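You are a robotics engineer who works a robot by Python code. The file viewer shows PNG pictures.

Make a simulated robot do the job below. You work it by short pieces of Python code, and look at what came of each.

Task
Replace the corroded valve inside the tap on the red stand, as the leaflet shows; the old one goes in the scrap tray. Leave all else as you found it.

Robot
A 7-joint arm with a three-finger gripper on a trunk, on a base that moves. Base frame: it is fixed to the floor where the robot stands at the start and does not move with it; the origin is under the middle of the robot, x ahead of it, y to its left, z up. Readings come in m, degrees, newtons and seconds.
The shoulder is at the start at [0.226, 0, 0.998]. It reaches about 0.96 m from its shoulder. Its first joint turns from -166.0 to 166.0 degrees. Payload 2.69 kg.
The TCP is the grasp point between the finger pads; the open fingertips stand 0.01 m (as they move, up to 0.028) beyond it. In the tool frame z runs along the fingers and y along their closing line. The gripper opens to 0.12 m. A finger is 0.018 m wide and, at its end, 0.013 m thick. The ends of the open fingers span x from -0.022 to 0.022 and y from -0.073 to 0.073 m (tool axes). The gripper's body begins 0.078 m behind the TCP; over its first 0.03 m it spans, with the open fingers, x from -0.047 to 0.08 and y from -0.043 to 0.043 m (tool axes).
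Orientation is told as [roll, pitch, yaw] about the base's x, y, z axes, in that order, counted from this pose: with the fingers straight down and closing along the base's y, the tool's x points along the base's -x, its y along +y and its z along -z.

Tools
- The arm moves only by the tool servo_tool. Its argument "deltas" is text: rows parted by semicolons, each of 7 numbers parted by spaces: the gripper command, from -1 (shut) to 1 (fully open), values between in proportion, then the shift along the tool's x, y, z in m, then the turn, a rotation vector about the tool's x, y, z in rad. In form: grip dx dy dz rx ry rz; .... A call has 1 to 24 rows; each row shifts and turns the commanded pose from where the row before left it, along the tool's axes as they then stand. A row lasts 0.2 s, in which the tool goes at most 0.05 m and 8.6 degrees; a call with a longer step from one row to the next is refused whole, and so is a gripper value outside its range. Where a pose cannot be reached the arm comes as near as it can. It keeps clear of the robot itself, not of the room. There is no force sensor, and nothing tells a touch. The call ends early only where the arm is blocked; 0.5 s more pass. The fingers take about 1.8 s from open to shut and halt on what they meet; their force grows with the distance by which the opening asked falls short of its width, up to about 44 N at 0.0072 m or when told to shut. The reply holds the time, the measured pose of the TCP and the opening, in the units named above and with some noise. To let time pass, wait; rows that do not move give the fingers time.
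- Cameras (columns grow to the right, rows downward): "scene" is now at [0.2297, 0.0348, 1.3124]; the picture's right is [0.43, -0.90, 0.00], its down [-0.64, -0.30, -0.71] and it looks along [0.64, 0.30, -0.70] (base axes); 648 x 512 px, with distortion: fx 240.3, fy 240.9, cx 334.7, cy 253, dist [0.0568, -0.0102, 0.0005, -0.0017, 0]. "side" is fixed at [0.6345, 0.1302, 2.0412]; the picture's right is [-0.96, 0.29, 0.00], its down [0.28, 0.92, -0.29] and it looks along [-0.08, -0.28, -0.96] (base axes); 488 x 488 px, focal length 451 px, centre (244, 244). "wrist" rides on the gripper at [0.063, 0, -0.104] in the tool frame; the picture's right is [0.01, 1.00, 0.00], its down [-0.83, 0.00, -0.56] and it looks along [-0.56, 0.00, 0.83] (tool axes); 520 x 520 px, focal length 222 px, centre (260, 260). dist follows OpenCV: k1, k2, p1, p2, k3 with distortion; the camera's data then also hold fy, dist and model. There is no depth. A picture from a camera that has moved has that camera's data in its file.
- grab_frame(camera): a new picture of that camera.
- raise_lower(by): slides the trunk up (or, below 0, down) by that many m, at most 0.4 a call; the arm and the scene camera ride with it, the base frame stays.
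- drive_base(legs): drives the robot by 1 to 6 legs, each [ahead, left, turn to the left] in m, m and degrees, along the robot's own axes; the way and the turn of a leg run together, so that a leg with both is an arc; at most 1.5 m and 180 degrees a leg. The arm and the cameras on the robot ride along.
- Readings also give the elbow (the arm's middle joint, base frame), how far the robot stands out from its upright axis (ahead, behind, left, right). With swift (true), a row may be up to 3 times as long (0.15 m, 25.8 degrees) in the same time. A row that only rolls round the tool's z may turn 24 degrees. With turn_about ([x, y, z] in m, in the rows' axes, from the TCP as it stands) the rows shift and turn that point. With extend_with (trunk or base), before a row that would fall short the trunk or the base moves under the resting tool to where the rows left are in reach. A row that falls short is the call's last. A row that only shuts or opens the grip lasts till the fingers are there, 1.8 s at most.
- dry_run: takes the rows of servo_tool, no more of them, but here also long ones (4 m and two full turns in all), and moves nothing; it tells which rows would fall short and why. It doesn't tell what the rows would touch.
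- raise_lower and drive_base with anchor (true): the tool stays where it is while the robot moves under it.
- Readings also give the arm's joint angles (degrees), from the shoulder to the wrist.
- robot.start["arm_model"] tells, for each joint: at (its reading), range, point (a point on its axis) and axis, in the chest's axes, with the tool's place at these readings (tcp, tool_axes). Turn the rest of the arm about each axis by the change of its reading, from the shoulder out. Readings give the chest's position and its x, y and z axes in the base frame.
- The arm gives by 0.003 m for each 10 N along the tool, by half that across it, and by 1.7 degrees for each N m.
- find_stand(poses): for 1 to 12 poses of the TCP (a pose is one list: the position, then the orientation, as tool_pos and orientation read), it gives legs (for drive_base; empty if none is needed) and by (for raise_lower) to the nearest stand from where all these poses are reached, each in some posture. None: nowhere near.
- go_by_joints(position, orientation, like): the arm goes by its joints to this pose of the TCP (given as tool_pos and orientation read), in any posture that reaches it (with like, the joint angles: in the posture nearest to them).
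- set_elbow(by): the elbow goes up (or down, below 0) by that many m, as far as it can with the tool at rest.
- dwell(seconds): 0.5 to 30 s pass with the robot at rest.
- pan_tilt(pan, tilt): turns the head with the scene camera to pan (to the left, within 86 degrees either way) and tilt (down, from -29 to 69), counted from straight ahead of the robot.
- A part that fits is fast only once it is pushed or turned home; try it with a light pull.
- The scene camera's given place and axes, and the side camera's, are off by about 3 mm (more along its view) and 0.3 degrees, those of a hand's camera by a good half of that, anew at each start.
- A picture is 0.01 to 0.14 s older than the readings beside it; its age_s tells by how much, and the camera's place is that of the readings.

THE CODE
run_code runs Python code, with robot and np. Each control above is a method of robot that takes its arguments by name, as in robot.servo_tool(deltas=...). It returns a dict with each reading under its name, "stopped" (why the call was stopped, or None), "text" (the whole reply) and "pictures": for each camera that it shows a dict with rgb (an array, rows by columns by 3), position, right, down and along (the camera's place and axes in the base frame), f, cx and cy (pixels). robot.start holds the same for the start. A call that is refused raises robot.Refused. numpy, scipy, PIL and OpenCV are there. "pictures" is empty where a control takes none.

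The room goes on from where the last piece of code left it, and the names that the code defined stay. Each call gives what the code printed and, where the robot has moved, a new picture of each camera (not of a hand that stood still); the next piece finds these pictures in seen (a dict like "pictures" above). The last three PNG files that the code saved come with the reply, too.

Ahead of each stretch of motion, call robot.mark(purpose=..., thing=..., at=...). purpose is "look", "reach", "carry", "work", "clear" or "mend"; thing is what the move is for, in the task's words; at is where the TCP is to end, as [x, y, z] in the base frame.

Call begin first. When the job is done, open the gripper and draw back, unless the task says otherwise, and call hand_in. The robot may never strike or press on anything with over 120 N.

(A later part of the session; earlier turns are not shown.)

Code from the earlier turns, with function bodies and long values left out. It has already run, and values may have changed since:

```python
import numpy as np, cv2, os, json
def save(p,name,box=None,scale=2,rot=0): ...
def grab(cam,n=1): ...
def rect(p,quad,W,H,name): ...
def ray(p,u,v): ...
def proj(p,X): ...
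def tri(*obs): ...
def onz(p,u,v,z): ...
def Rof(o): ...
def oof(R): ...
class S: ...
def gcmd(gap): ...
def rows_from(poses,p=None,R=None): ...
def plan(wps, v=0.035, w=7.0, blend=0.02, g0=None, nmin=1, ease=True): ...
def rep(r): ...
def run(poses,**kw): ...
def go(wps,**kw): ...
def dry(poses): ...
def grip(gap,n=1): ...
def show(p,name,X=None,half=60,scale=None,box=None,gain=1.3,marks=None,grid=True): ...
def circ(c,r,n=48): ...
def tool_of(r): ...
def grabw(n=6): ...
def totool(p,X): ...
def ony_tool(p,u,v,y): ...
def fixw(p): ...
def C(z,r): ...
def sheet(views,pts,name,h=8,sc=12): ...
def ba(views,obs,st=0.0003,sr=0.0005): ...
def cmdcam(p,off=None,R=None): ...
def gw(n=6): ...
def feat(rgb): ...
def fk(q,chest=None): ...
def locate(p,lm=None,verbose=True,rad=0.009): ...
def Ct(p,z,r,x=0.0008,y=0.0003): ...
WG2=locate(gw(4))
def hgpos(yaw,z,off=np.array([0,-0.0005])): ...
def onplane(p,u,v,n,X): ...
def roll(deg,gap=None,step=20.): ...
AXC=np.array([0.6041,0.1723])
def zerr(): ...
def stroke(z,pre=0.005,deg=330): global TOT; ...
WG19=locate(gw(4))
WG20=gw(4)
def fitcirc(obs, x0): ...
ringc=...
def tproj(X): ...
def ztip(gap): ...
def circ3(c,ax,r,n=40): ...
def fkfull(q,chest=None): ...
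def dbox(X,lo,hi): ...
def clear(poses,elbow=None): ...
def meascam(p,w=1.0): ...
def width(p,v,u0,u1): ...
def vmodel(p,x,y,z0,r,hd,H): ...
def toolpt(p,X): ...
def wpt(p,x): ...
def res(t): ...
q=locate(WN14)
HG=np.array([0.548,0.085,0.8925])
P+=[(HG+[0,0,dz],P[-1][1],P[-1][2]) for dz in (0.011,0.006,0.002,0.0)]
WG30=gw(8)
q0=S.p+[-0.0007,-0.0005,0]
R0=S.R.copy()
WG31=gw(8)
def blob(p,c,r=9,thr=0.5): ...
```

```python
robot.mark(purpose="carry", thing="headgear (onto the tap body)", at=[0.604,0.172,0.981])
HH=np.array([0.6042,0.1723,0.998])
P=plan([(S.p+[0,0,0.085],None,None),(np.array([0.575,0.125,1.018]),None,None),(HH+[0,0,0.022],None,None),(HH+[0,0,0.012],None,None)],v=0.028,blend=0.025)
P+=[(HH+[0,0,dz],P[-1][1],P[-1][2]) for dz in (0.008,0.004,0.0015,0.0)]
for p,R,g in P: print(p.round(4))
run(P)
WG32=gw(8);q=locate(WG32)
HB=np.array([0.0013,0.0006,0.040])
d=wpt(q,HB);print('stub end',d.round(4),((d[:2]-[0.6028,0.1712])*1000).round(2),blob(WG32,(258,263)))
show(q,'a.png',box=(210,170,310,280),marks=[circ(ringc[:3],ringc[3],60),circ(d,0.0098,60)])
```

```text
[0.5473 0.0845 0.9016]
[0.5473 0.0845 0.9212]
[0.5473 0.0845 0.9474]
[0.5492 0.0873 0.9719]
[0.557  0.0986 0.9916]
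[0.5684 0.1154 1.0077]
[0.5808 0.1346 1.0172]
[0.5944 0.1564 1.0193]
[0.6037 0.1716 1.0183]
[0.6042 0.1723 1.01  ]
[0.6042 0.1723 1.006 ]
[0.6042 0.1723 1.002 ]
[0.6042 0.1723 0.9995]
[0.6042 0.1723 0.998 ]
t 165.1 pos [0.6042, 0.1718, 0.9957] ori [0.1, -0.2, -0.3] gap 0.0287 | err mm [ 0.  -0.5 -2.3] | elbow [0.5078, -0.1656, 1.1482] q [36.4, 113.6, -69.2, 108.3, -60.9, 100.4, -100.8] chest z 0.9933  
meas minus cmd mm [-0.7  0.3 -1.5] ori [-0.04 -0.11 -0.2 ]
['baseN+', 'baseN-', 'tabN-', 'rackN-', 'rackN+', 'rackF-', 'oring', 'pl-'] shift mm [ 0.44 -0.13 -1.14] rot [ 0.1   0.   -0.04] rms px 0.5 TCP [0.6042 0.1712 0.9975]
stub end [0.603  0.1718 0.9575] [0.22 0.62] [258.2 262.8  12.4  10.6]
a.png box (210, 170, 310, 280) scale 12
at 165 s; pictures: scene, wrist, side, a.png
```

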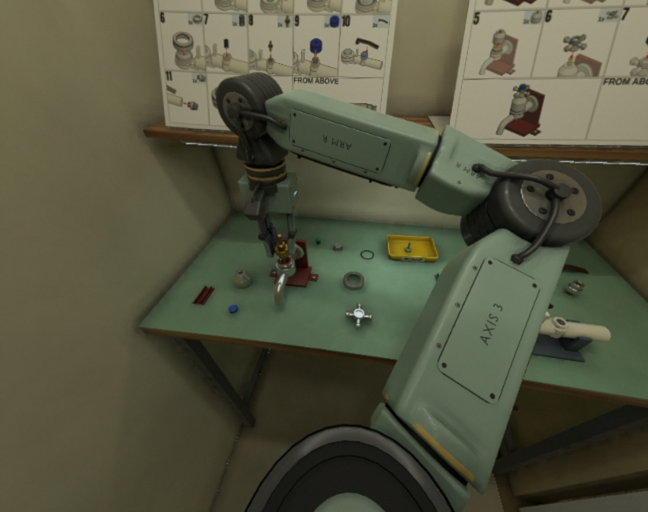

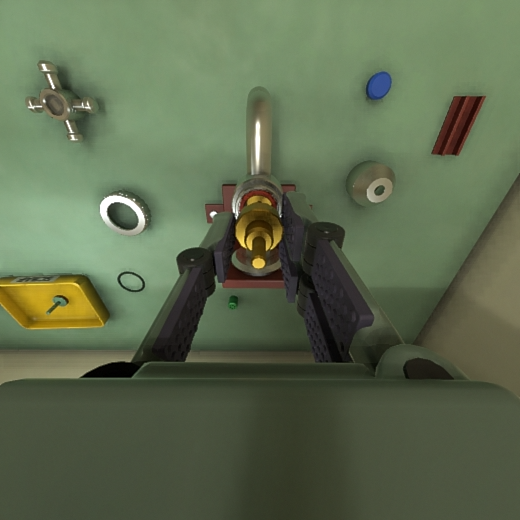

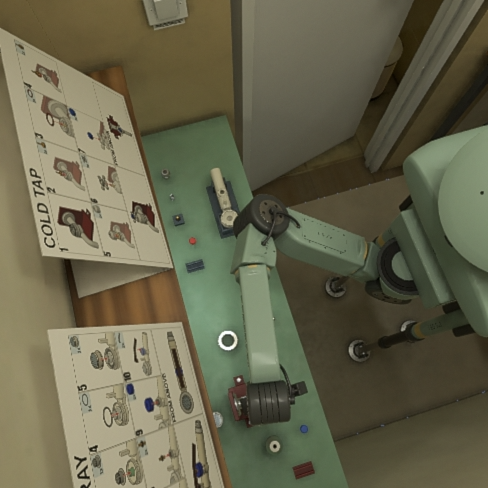

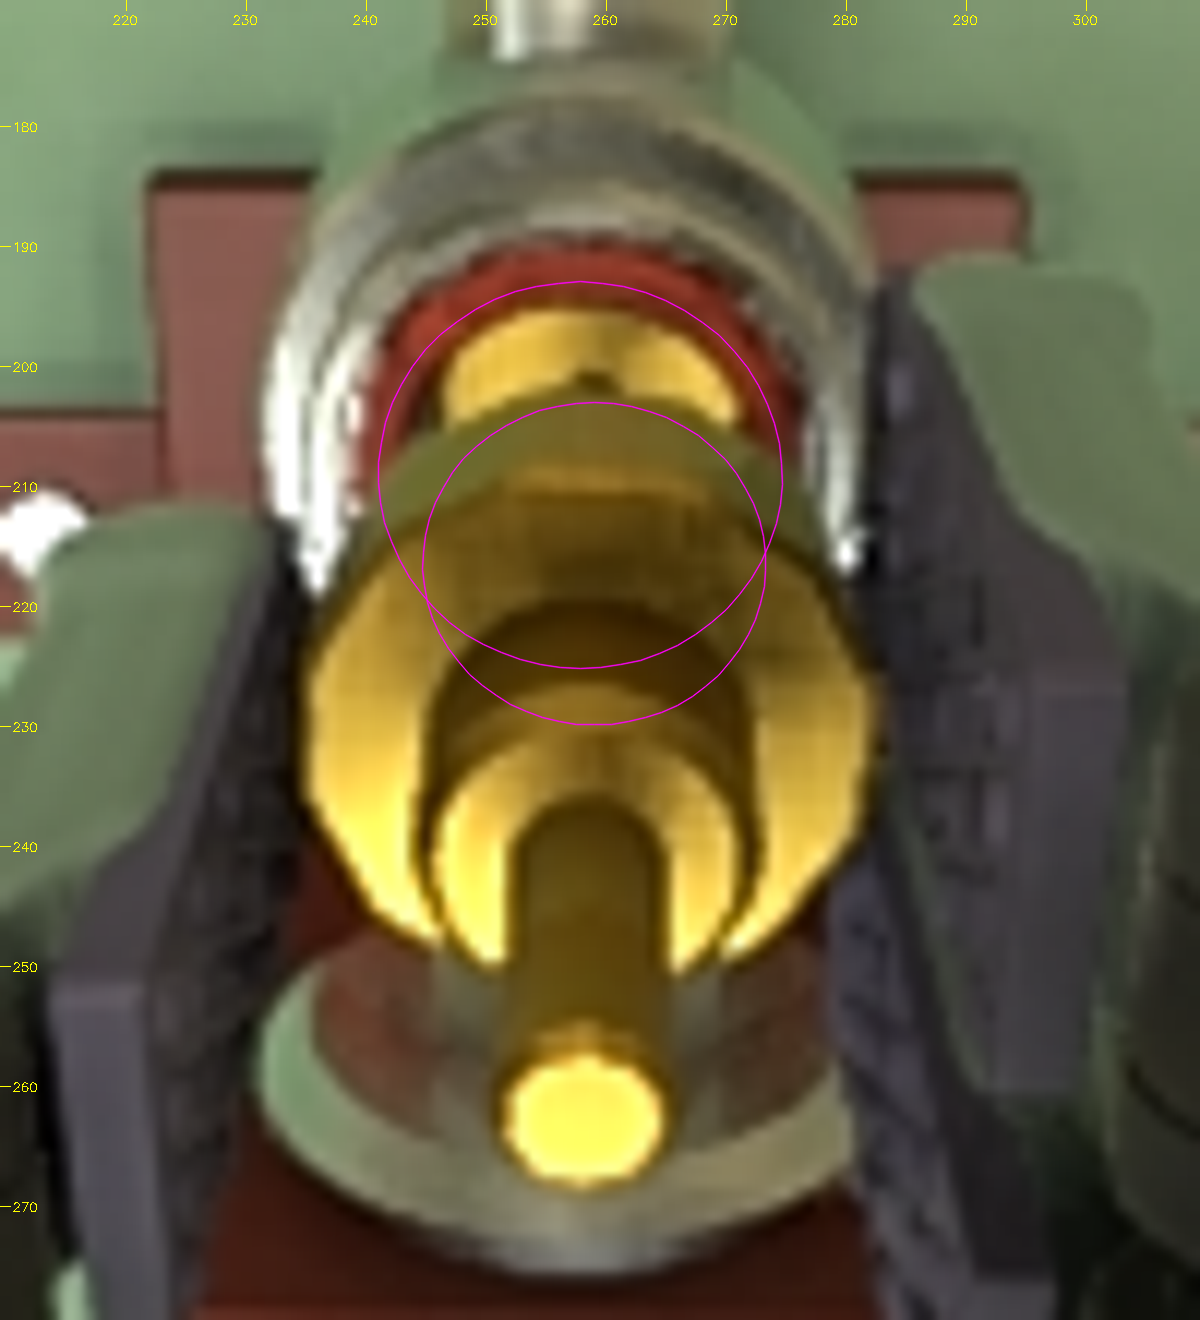

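```python
R0=S.R.copy()
run([(np.array(p),R0,S.g) for p in [(0.6041,0.1721,0.996),(0.6041,0.1721,0.9935),(0.604,0.172,0.991),(0.6039,0.1718,0.9885)]])
WG33=gw(8);q=locate(WG33)
d=wpt(q,HB);print('stub end',d.round(4),((d[:2]-[0.6027,0.171])*1000).round(2),blob(WG33,(258,263)))
show(q,'a.png',box=(210,170,310,280),marks=[circ(ringc[:3],ringc[3],60)])
```

```text
t 166.2 pos [0.6037, 0.1706, 0.9873] ori [0.0, -0.2, -0.2] gap 0.0287 | err mm [-0.2 -1.2 -1.2] | elbow [0.5098, -0.1687, 1.1447] q [36.7, 112.9, -69.8, 109.4, -61.5, 99.8, -100.5] chest z 0.9933  
meas minus cmd mm [-0.6 -0.1 -1.7] ori [ 0.08 -0.14 -0.06]
['baseN-', 'tabN-', 'rackN-', 'rackN+', 'rackF-', 'oring', 'pl-'] shift mm [-0.13 -0.91 -0.41] rot [ 0.04  0.01 -0.09] rms px 0.26 TCP [0.6034 0.1699 0.9887]
stub end [0.6022 0.1706 0.9487] [-0.54 -0.42] [258.2 262.8  12.6  10.6]
a.png box (210, 170, 310, 280) scale 12
at 166 s; pictures: scene, wrist, side, a.png
```

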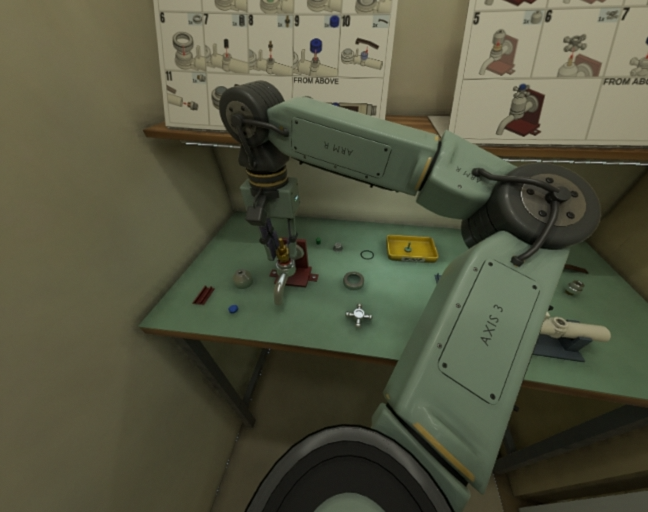

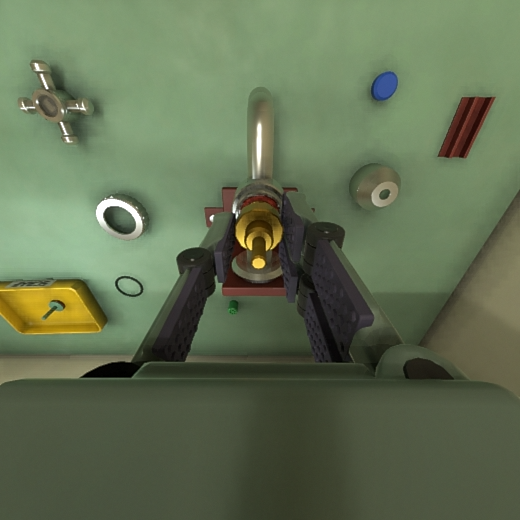

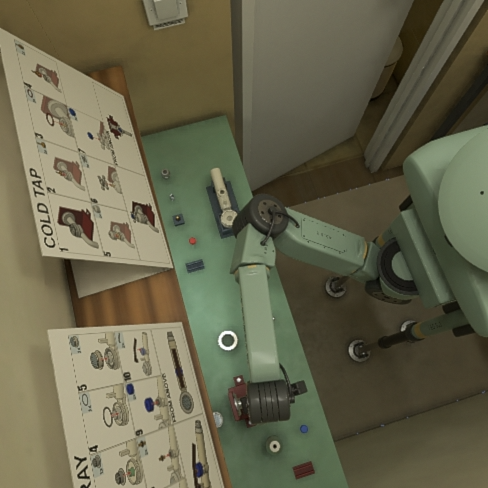

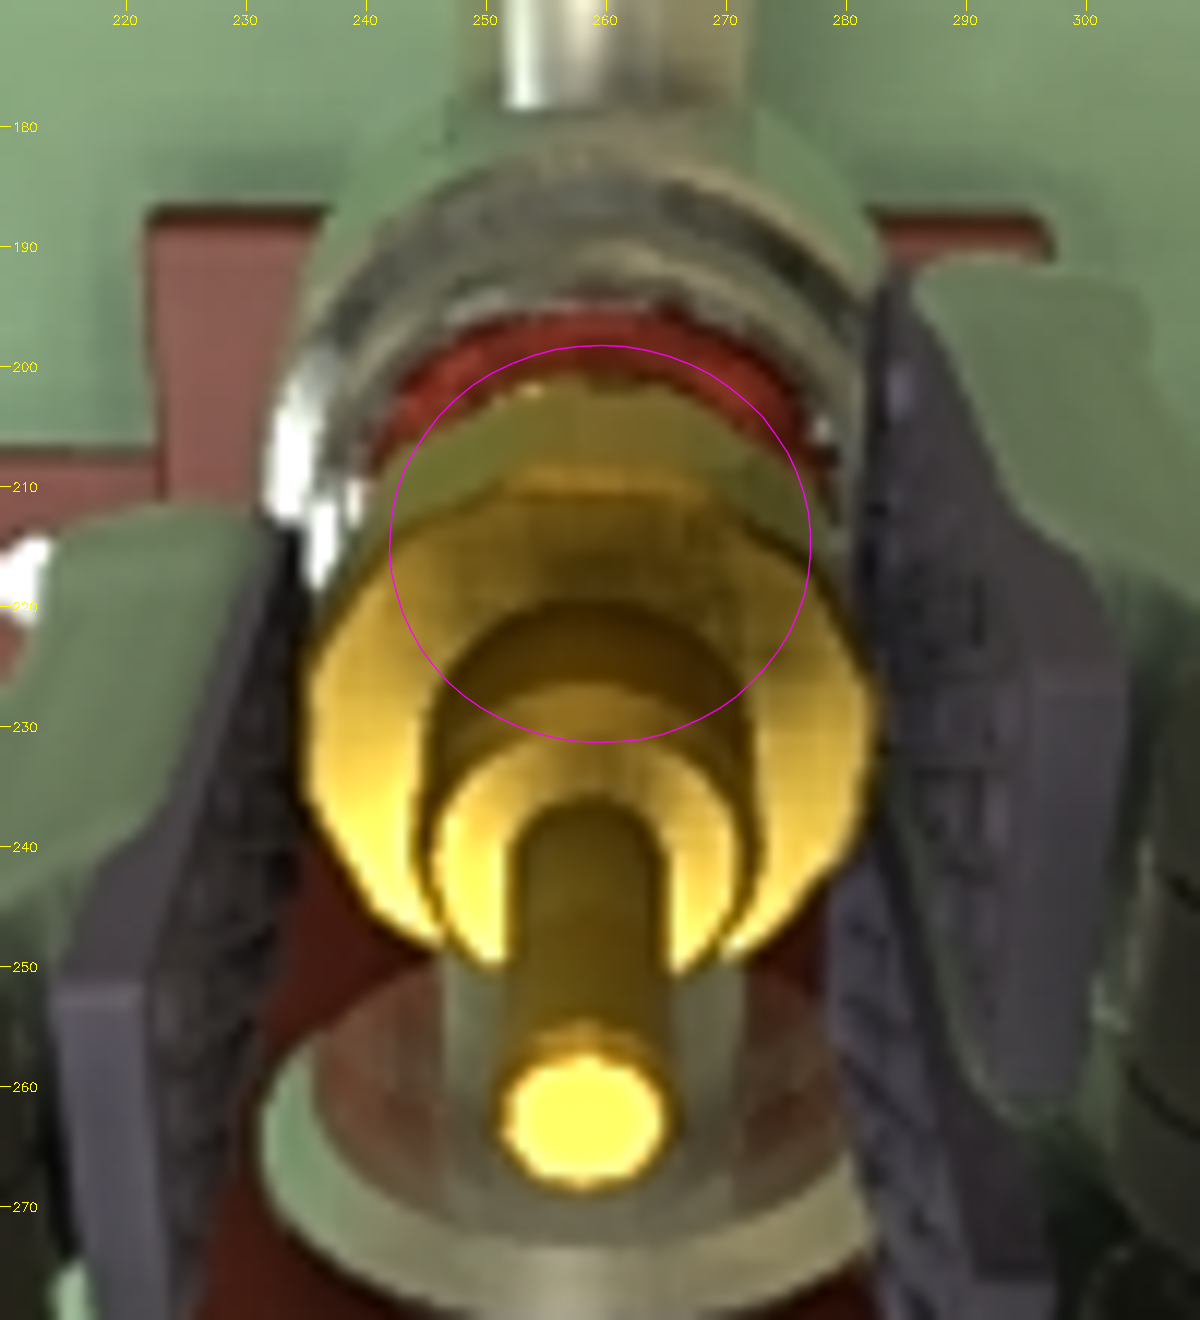

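```python
run([(np.array([0.6042,0.1723,z]),R0,S.g) for z in (0.987,0.9845,0.982,0.980,0.9785)])
WG34=gw(8);q=locate(WG34)
d=wpt(q,HB);print('stub end',d.round(4),((d[:2]-[0.6027,0.171])*1000).round(2),blob(WG34,(258,263)),'zerr',zerr())
show(q,'a.png',box=(210,170,310,280),marks=[circ(ringc[:3],ringc[3],60)])
```

```text
t 167.4 pos [0.6052, 0.172, 0.9799] ori [0.1, -0.2, -0.3] gap 0.0287 | err mm [ 1.  -0.3  1.4] | elbow [0.5077, -0.1705, 1.1416] q [36.6, 112.4, -70.5, 109.9, -62.1, 99.2, -100.4] chest z 0.9936  
meas minus cmd mm [ 0.3 -0.7  2.6] ori [-0.05 -0.06 -0.23]
['baseN-', 'tabN-', 'rackN-', 'rackF-', 'oring', 'pl-'] shift mm [ 0.16 -0.82  3.22] rot [ 0.11  0.03 -0.  ] rms px 0.17 TCP [0.604  0.1705 0.9823]
stub end [0.6027 0.1711 0.9423] [-0.01  0.12] [258.4 262.6  12.4  10.4] zerr 1.3999999999999568
a.png box (210, 170, 310, 280) scale 12
at 167 s; pictures: scene, wrist, side, a.png
```

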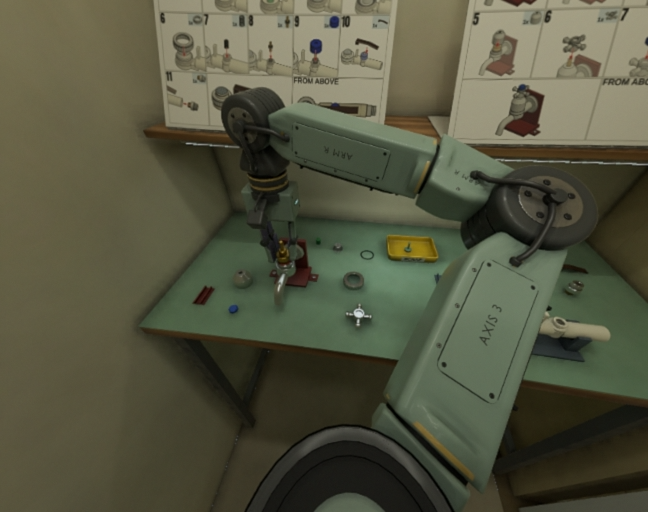

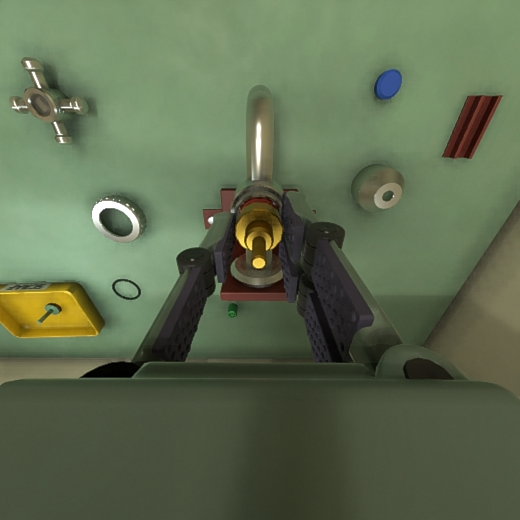

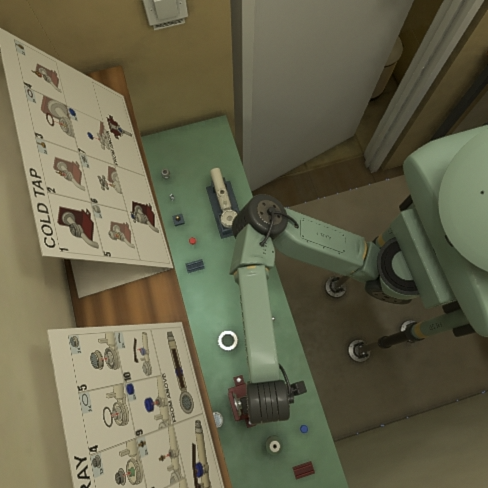

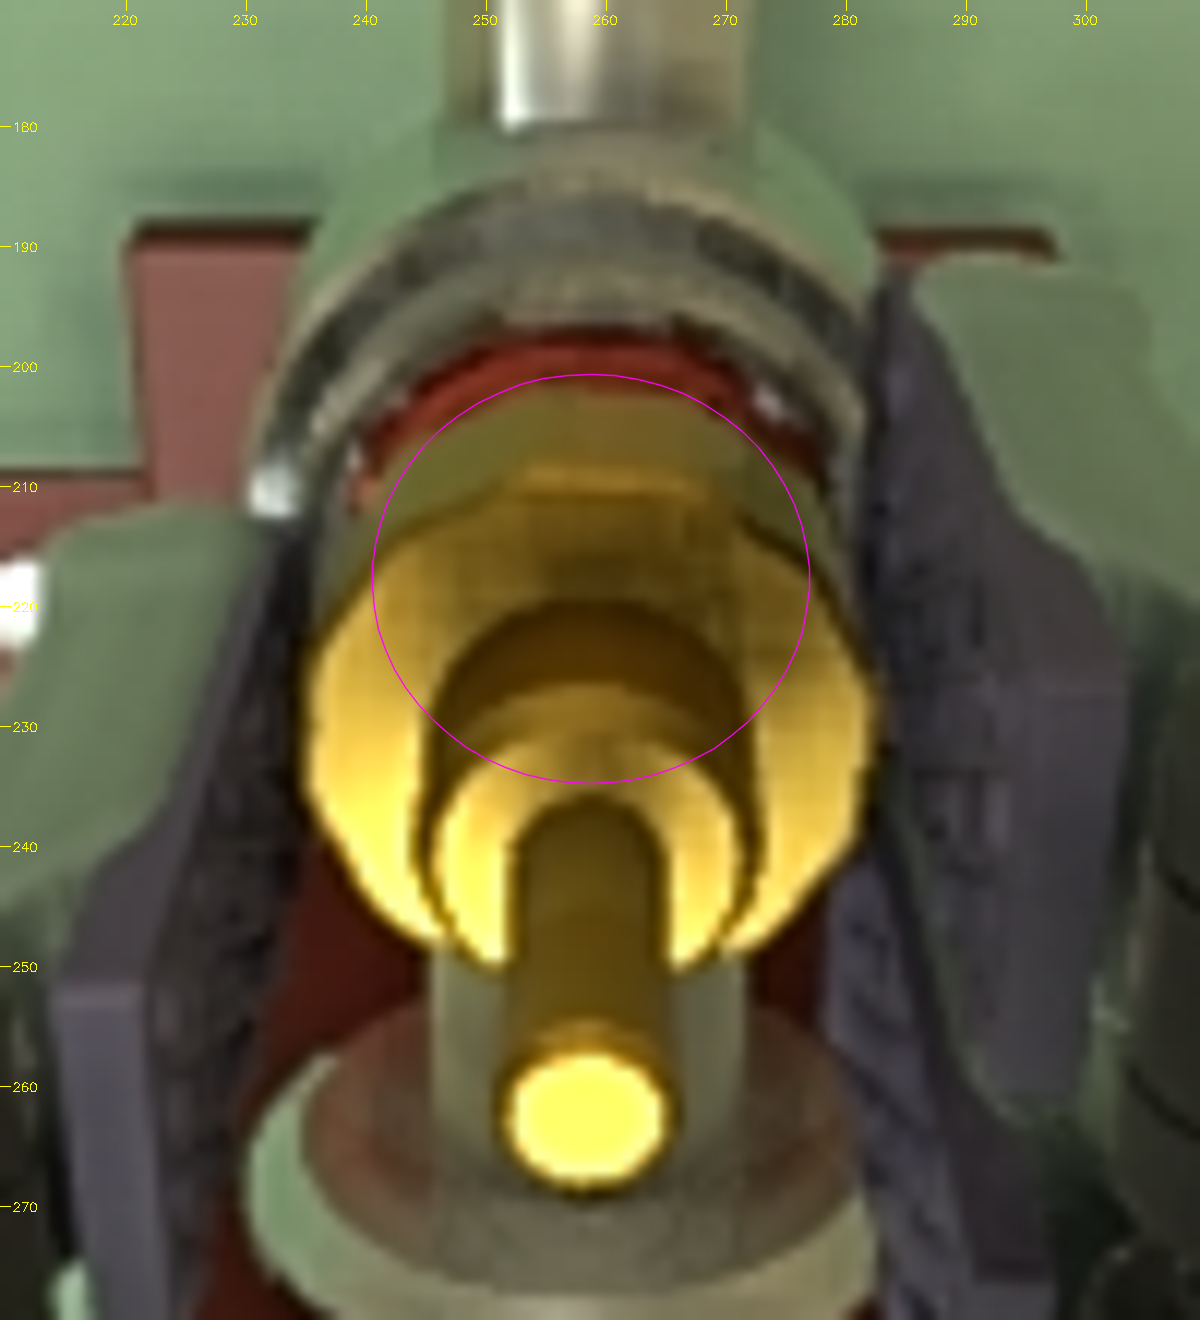

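```python
robot.mark(purpose="work", thing="headgear (screw in)", at=[0.604,0.172,0.980])
def rollz(deg,z1,step=19,gap=None):
    ps=roll(deg,gap=gap,step=step);z0=S.p[2];n=len(ps)
    return [(np.r_[AXC,z0+(z1-z0)*(i+1)/n],R,g) for i,(p,R,g) in enumerate(ps)]
print(AXC)
run(rollz(-260,0.9778,step=17))
TIN=260
def mz(n=10):
    return np.mean([robot.grab_frame(camera='wrist')['tool_pos'] for i in range(n)],0)
WG35=gw(10);print(WG35['meas'].round(4),WG34['meas'].round(4),blob(WG35,(258,263)))
show(WG35,'a.png',box=(210,170,310,280))
```

```text
[0.6041 0.1723]
t 171.4 pos [0.605, 0.1729, 0.9787] ori [-0.1, -0.3, 99.7] gap 0.0287 | err mm [0.9 0.6 0.9] | elbow [0.4987, -0.1701, 1.1612] q [37.9, 116.0, -73.0, 110.0, -59.7, 95.4, 157.9] chest z 0.9951  
meas minus cmd mm [1.5 0.4 2.4] ori [-0.1  -0.2  99.62]
[0.6052 0.1717 0.9808] [0.6041 0.1706 0.9817] [258. 263.  19.  19.]
a.png box (210, 170, 310, 280) scale 12
at 171 s; pictures: scene, wrist, side, a.png
```

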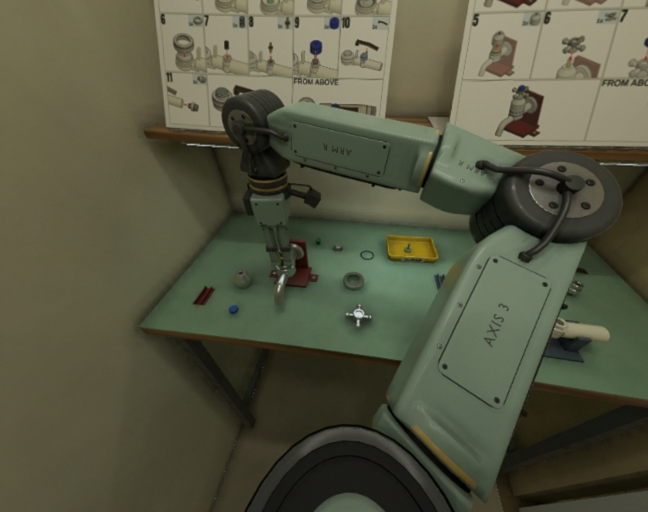

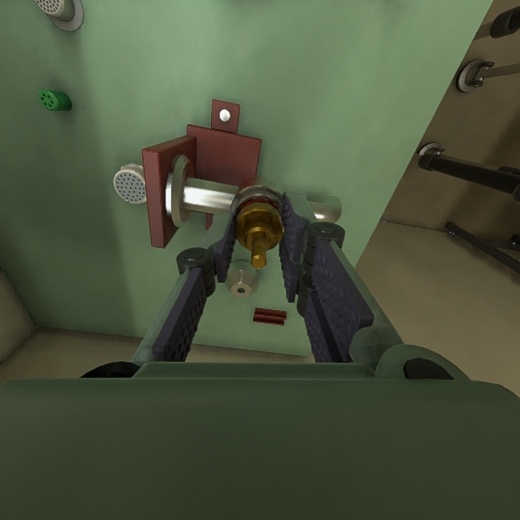

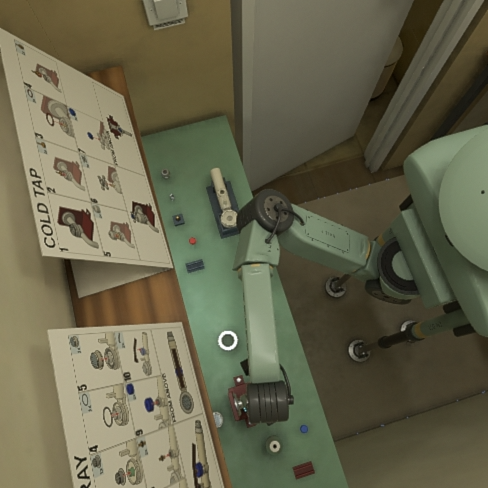

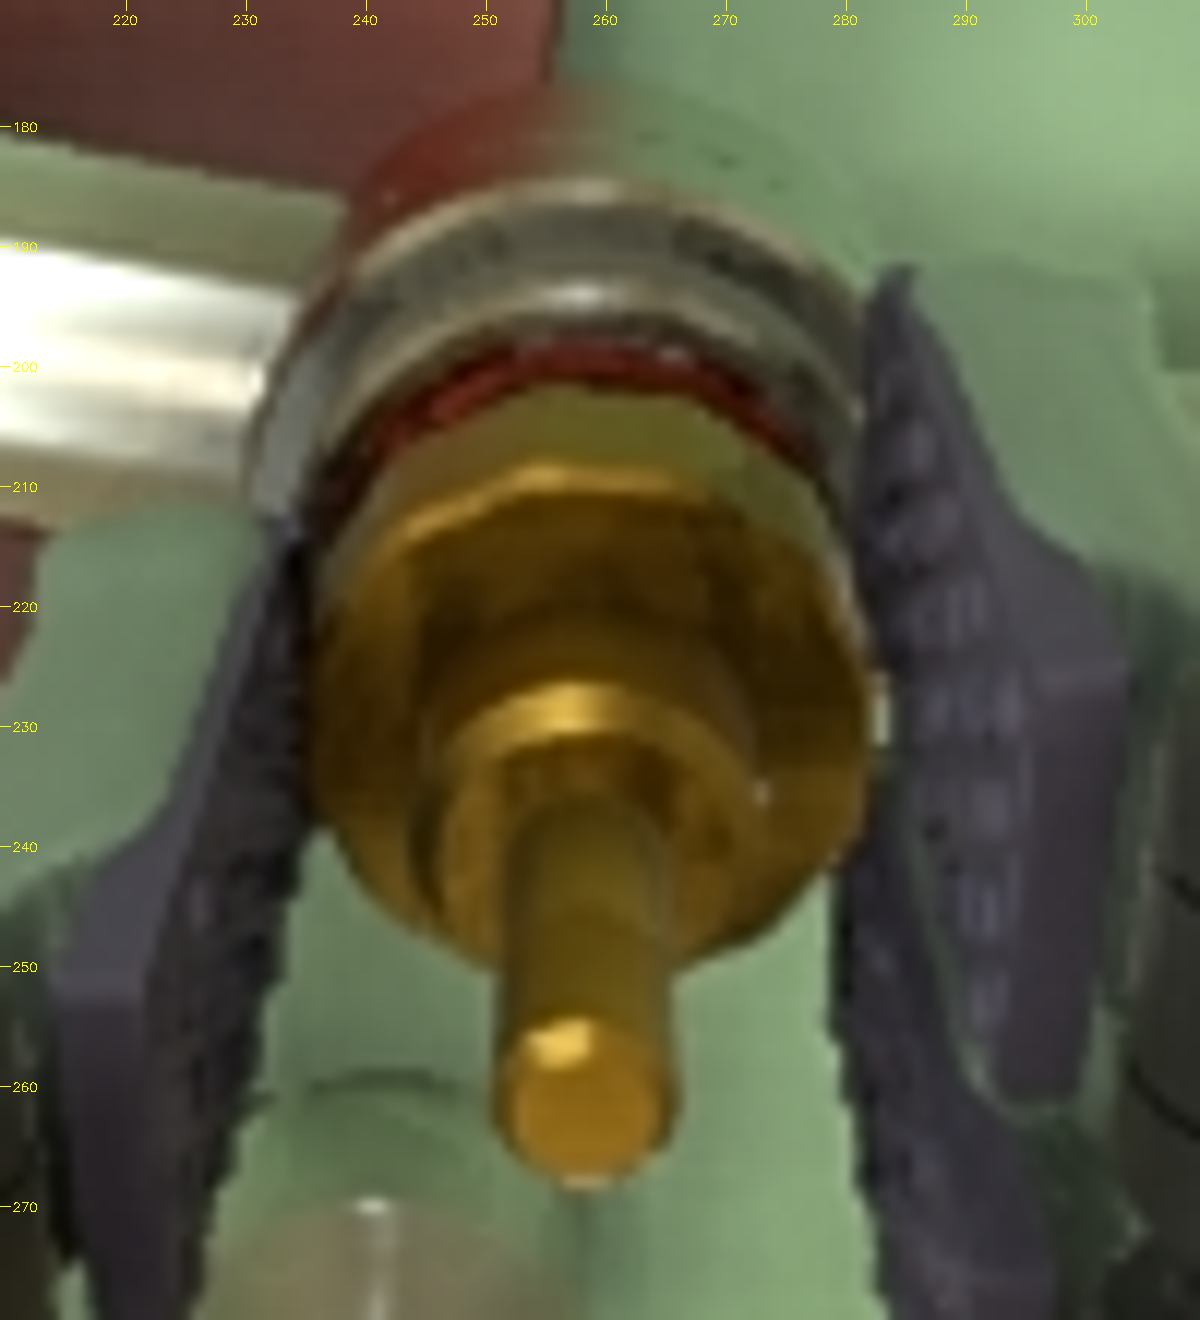

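```python
def back(z,deg=330):
    robot.mark(purpose="work", thing="headgear (new hold to screw in)", at=[0.604,0.172,z])
    q=np.r_[AXC,z];R=S.R.copy()
    run([(q,R,S.g),(q,R,gcmd(0.032)),(q,R,gcmd(0.041))]+[(q,R_,gcmd(0.041)) for _,R_,_ in roll(deg,step=21)])
def screw(z,deg=330,pre=0.002,step=19):
    global TIN
    z1=z-pre-0.0017*deg/360
    robot.mark(purpose="work", thing="headgear (screw in)", at=[0.604,0.172,z1+pre])
    grip(0.019)
    S_p=S.p.copy();S.p=np.r_[AXC,z-pre];ps=rollz(-deg,z1,step=step);S.p=S_p
    run(ps);TIN+=deg;print('in',TIN,'zerr',zerr())
back(0.9803)
WG36=gw(6);show(WG36,'a.png',box=(210,170,310,280))
screw(0.9803)
WG37=gw(10);print(WG37['meas'].round(4))
show(WG37,'b.png',box=(210,170,310,280))
```

```text
t 176.2 pos [0.6053, 0.1727, 0.9788] ori [0.2, 0.0, 69.7] gap 0.0406 | err mm [ 1.2  0.4 -1.5] | elbow [0.5316, -0.1644, 1.1008] q [33.6, 105.4, -66.3, 109.6, -66.5, 106.0, -167.0] chest z 0.9933  
meas minus cmd mm [2.4 0.6 0.5] ori [1.500e-01 4.000e-02 6.962e+01]
a.png box (210, 170, 310, 280) scale 12
t 177.1 pos [0.6053, 0.1728, 0.9789] ori [0.2, 0.0, 69.6] gap 0.0289 | err mm [ 1.2  0.5 -1.4] | elbow [0.5316, -0.1644, 1.1008] q [33.6, 105.5, -66.3, 109.6, -66.5, 106.0, -166.9] chest z 0.9933  
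t 181.5 pos [0.604, 0.1726, 0.9779] ori [-0.1, -0.2, 99.4] gap 0.0287 | err mm [-0.1  0.3  1.2] | elbow [0.4996, -0.1679, 1.1651] q [38.1, 116.4, -73.3, 110.1, -59.4, 94.9, 157.9] chest z 0.9938  
in 590 zerr 1.1583333333333723
meas minus cmd mm [ 1.1 -0.1  2. ] ori [ 6.00e-02 -1.60e-01  9.93e+01]
[0.6048 0.1712 0.9794]
b.png box (210, 170, 310, 280) scale 12
at 181 s; pictures: scene, wrist, side, a.png, b.png
```

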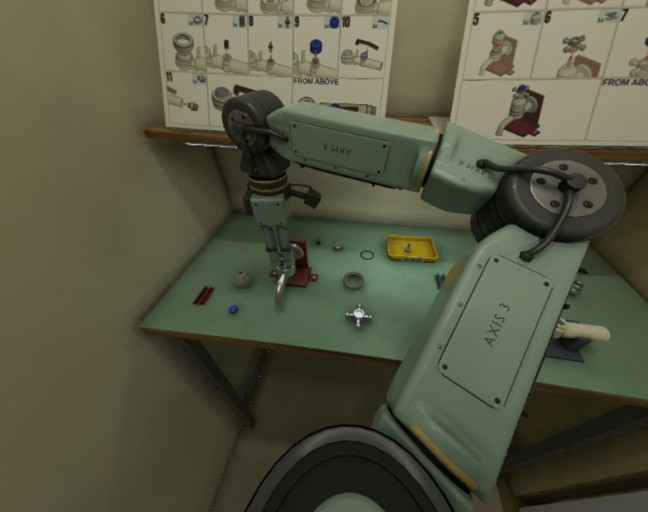

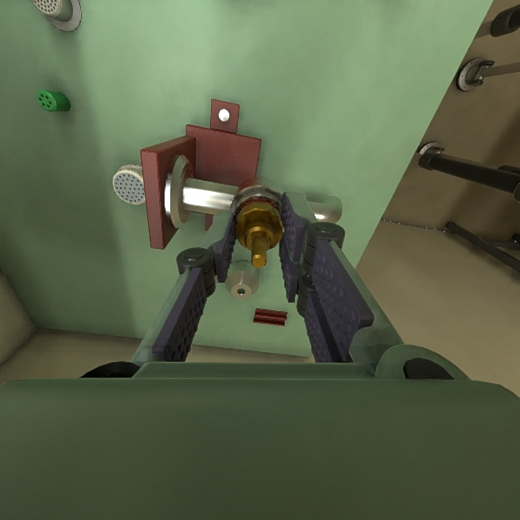

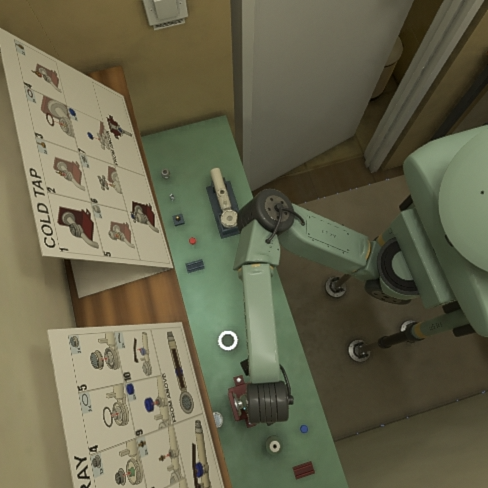

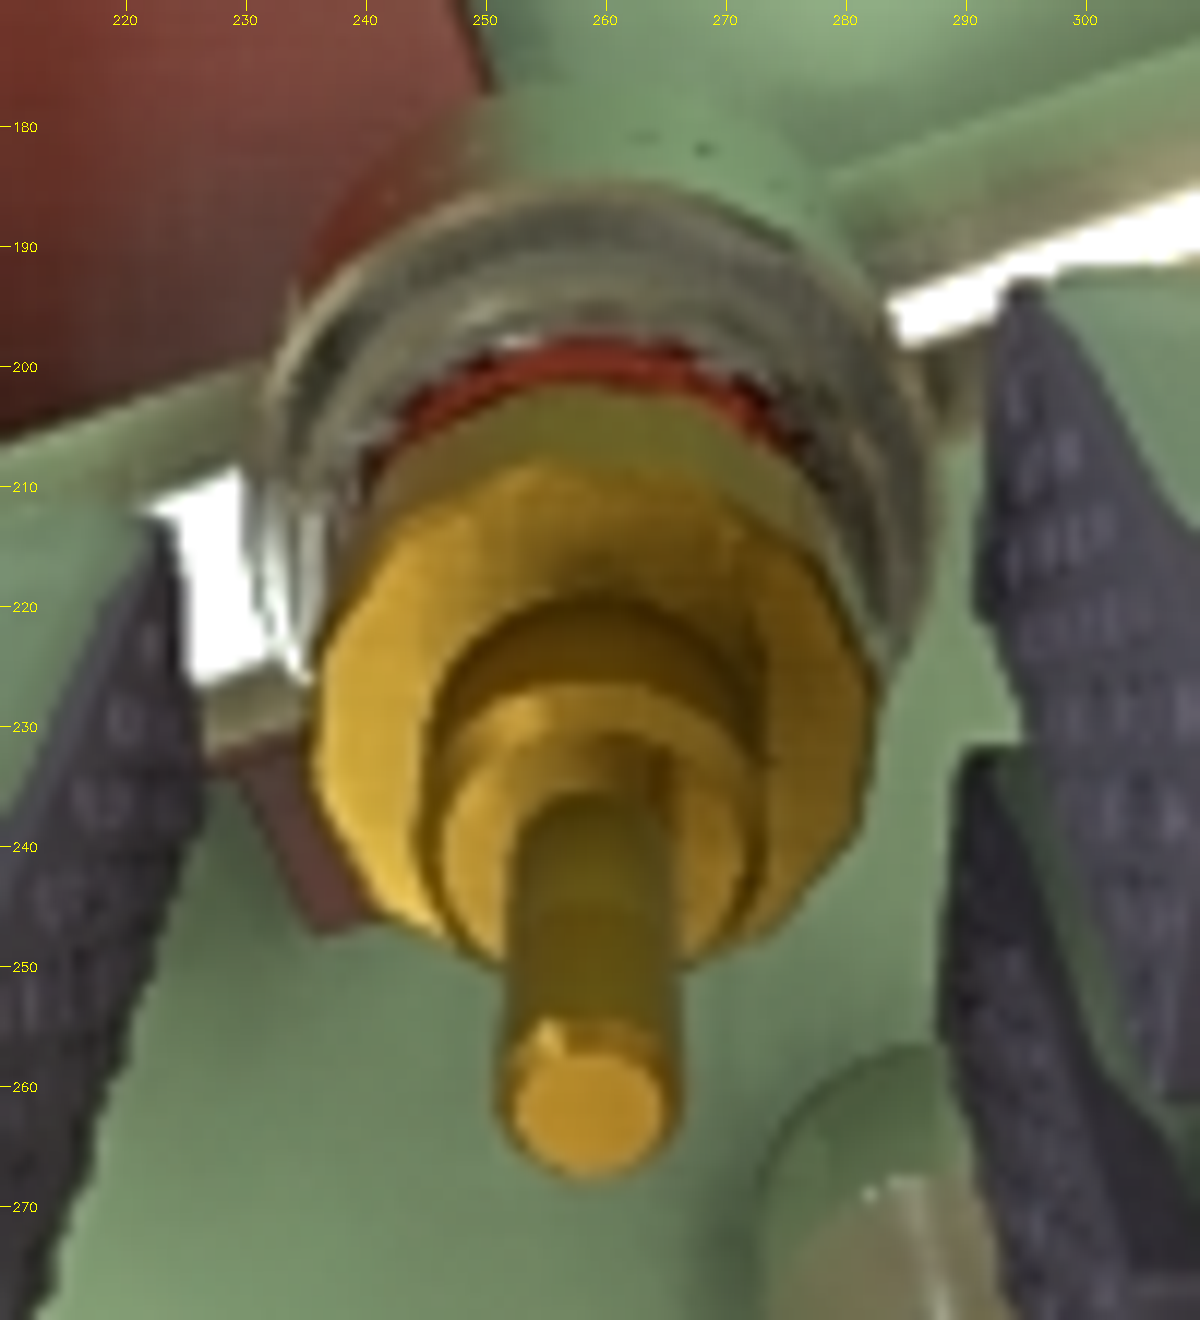

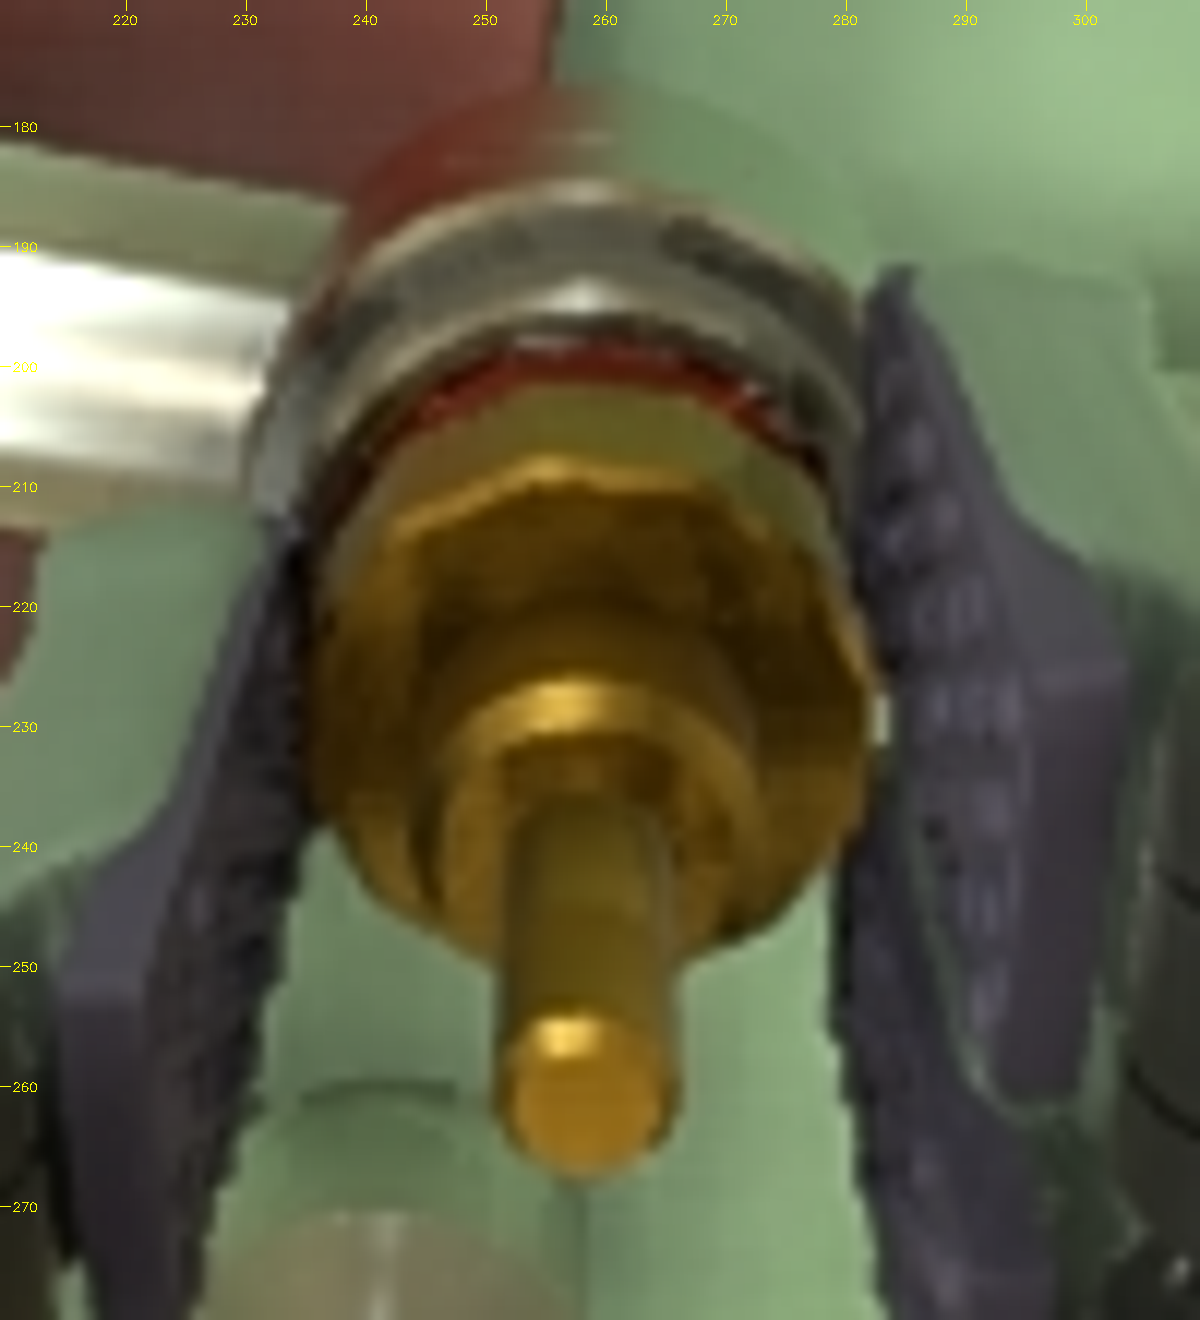

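```python
back(0.9788);screw(0.9788)
WG38=gw(10);print(WG38['meas'].round(4))
assert abs(S.last['orientation'][2]-100)<2.5
back(0.9772);screw(0.9772)
WG39=gw(10);print(WG39['meas'].round(4))
show(WG39,'b.png',box=(210,170,310,280))
for k in range(3,17):
    p=globals()['WG%d'%k];print(k,p.get('cmd',np.zeros(3)).round(4),p.get('meas',np.zeros(3)).round(4),oof(p['R']).round(1),p.get('gap'))
```

```text
t 186.6 pos [0.604, 0.1727, 0.9779] ori [0.1, 0.1, 69.4] gap 0.0413 | err mm [-0.1  0.4 -0.9] | elbow [0.531, -0.1605, 1.1032] q [33.5, 105.1, -66.5, 109.9, -66.8, 105.9, -166.7] chest z 0.9935  
t 187.5 pos [0.6044, 0.1727, 0.978] ori [0.0, 0.1, 69.4] gap 0.029 | err mm [ 0.3  0.4 -0.8] | elbow [0.531, -0.1605, 1.1032] q [33.5, 105.1, -66.5, 109.9, -66.8, 105.9, -166.7] chest z 0.9935  
t 192.1 pos [0.6053, 0.1732, 0.9759] ori [-0.1, 0.0, 99.4] gap 0.029 | err mm [1.2 0.9 0.7] | elbow [0.4982, -0.1692, 1.1599] q [37.9, 116.4, -73.5, 110.2, -59.6, 95.0, 158.0] chest z 0.9936  
in 920 zerr 0.6583333333333163
meas minus cmd mm [0.6 0.5 1.3] ori [-9.000e-02  2.400e-01  9.942e+01]
[0.6043 0.1718 0.9771]
t 196.8 pos [0.6053, 0.1728, 0.9752] ori [0.0, 0.0, 70.1] gap 0.0409 | err mm [ 1.2  0.5 -2. ] | elbow [0.5303, -0.1645, 1.1079] q [34.0, 105.6, -67.0, 110.2, -66.7, 105.1, -167.5] chest z 0.9937  
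t 197.8 pos [0.605, 0.1729, 0.9753] ori [0.1, 0.0, 69.7] gap 0.0287 | err mm [ 0.9  0.6 -1.9] | elbow [0.5277, -0.1636, 1.103] q [34.0, 105.6, -67.0, 110.2, -66.6, 105.0, -167.1] chest z 0.9937  
t 202.2 pos [0.6049, 0.1723, 0.9745] ori [0.0, -0.1, 99.6] gap 0.0287 | err mm [0.8 0.  0.9] | elbow [0.4965, -0.1719, 1.1624] q [38.2, 116.5, -73.7, 110.3, -59.5, 94.6, 157.6] chest z 0.9927  
in 1250 zerr 0.8583333333334053
meas minus cmd mm [1.4 0.5 1. ] ori [-4.000e-02  1.000e-02  9.962e+01]
[0.6051 0.1718 0.9753]
b.png box (210, 170, 310, 280) scale 12
3 [0.6036 0.1716 0.982 ] [0.6029 0.1709 0.9749] [-0.1  0.3 -0.2] 0.0296
4 [0.6038 0.1717 0.9755] [0.6048 0.1703 0.9755] [-0.2  0.1 29.8] 0.0287
5 [0.6041 0.1719 0.9768] [0.6045 0.171  0.9752] [-0.3  0.5 69.8] 0.0287
6 [0.6036 0.1721 0.9742] [0.6037 0.1716 0.9735] [-0.000e+00  1.000e-01  1.298e+02] 0.0412
7 [0.6036 0.1721 0.9742] [0.6048 0.1722 0.9741] [-2.000e-01  1.000e-01  1.298e+02] 0.0286
8 [0.6036 0.1721 0.9767] [0.6045 0.1722 0.9759] [-0.5  0.3 69.9] 0.0286
9 [0.6036 0.1721 0.9807] [0.6045 0.1723 0.9758] [-0.4  0.1 69.9] 0.0286
10 [0.6036 0.1724 0.976 ] [0.6041 0.1727 0.9765] [-3.000e-01 -1.000e-01  1.298e+02] 0.0292
11 [0.6036 0.1724 0.9802] [0.6043 0.1715 0.9784] [ 0.   0.  70.1] 0.0292
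12 [0.6041 0.1723 0.9768] [0.6036 0.1725 0.9775] [-1.000e-01 -1.000e-01  1.297e+02] 0.0286
13 [0.6041 0.1723 0.9813] [0.6042 0.1706 0.9793] [-0.2  0.1 -0.2] 0.0286
14 [0.6041 0.1723 0.9823] [0.6046 0.1718 0.978 ] [-0.   0.3 69.8] 0.0286
15 [0.6041 0.1723 0.9783] [0.6044 0.172  0.9771] [-2.000e-01  1.000e-01  1.296e+02] 0.0287
16 [0.6041 0.1723 0.9833] [0.6044 0.172  0.9813] [-0.   0.5  0. ] 0.0287
at 202 s; pictures: scene, wrist, side, b.png
```

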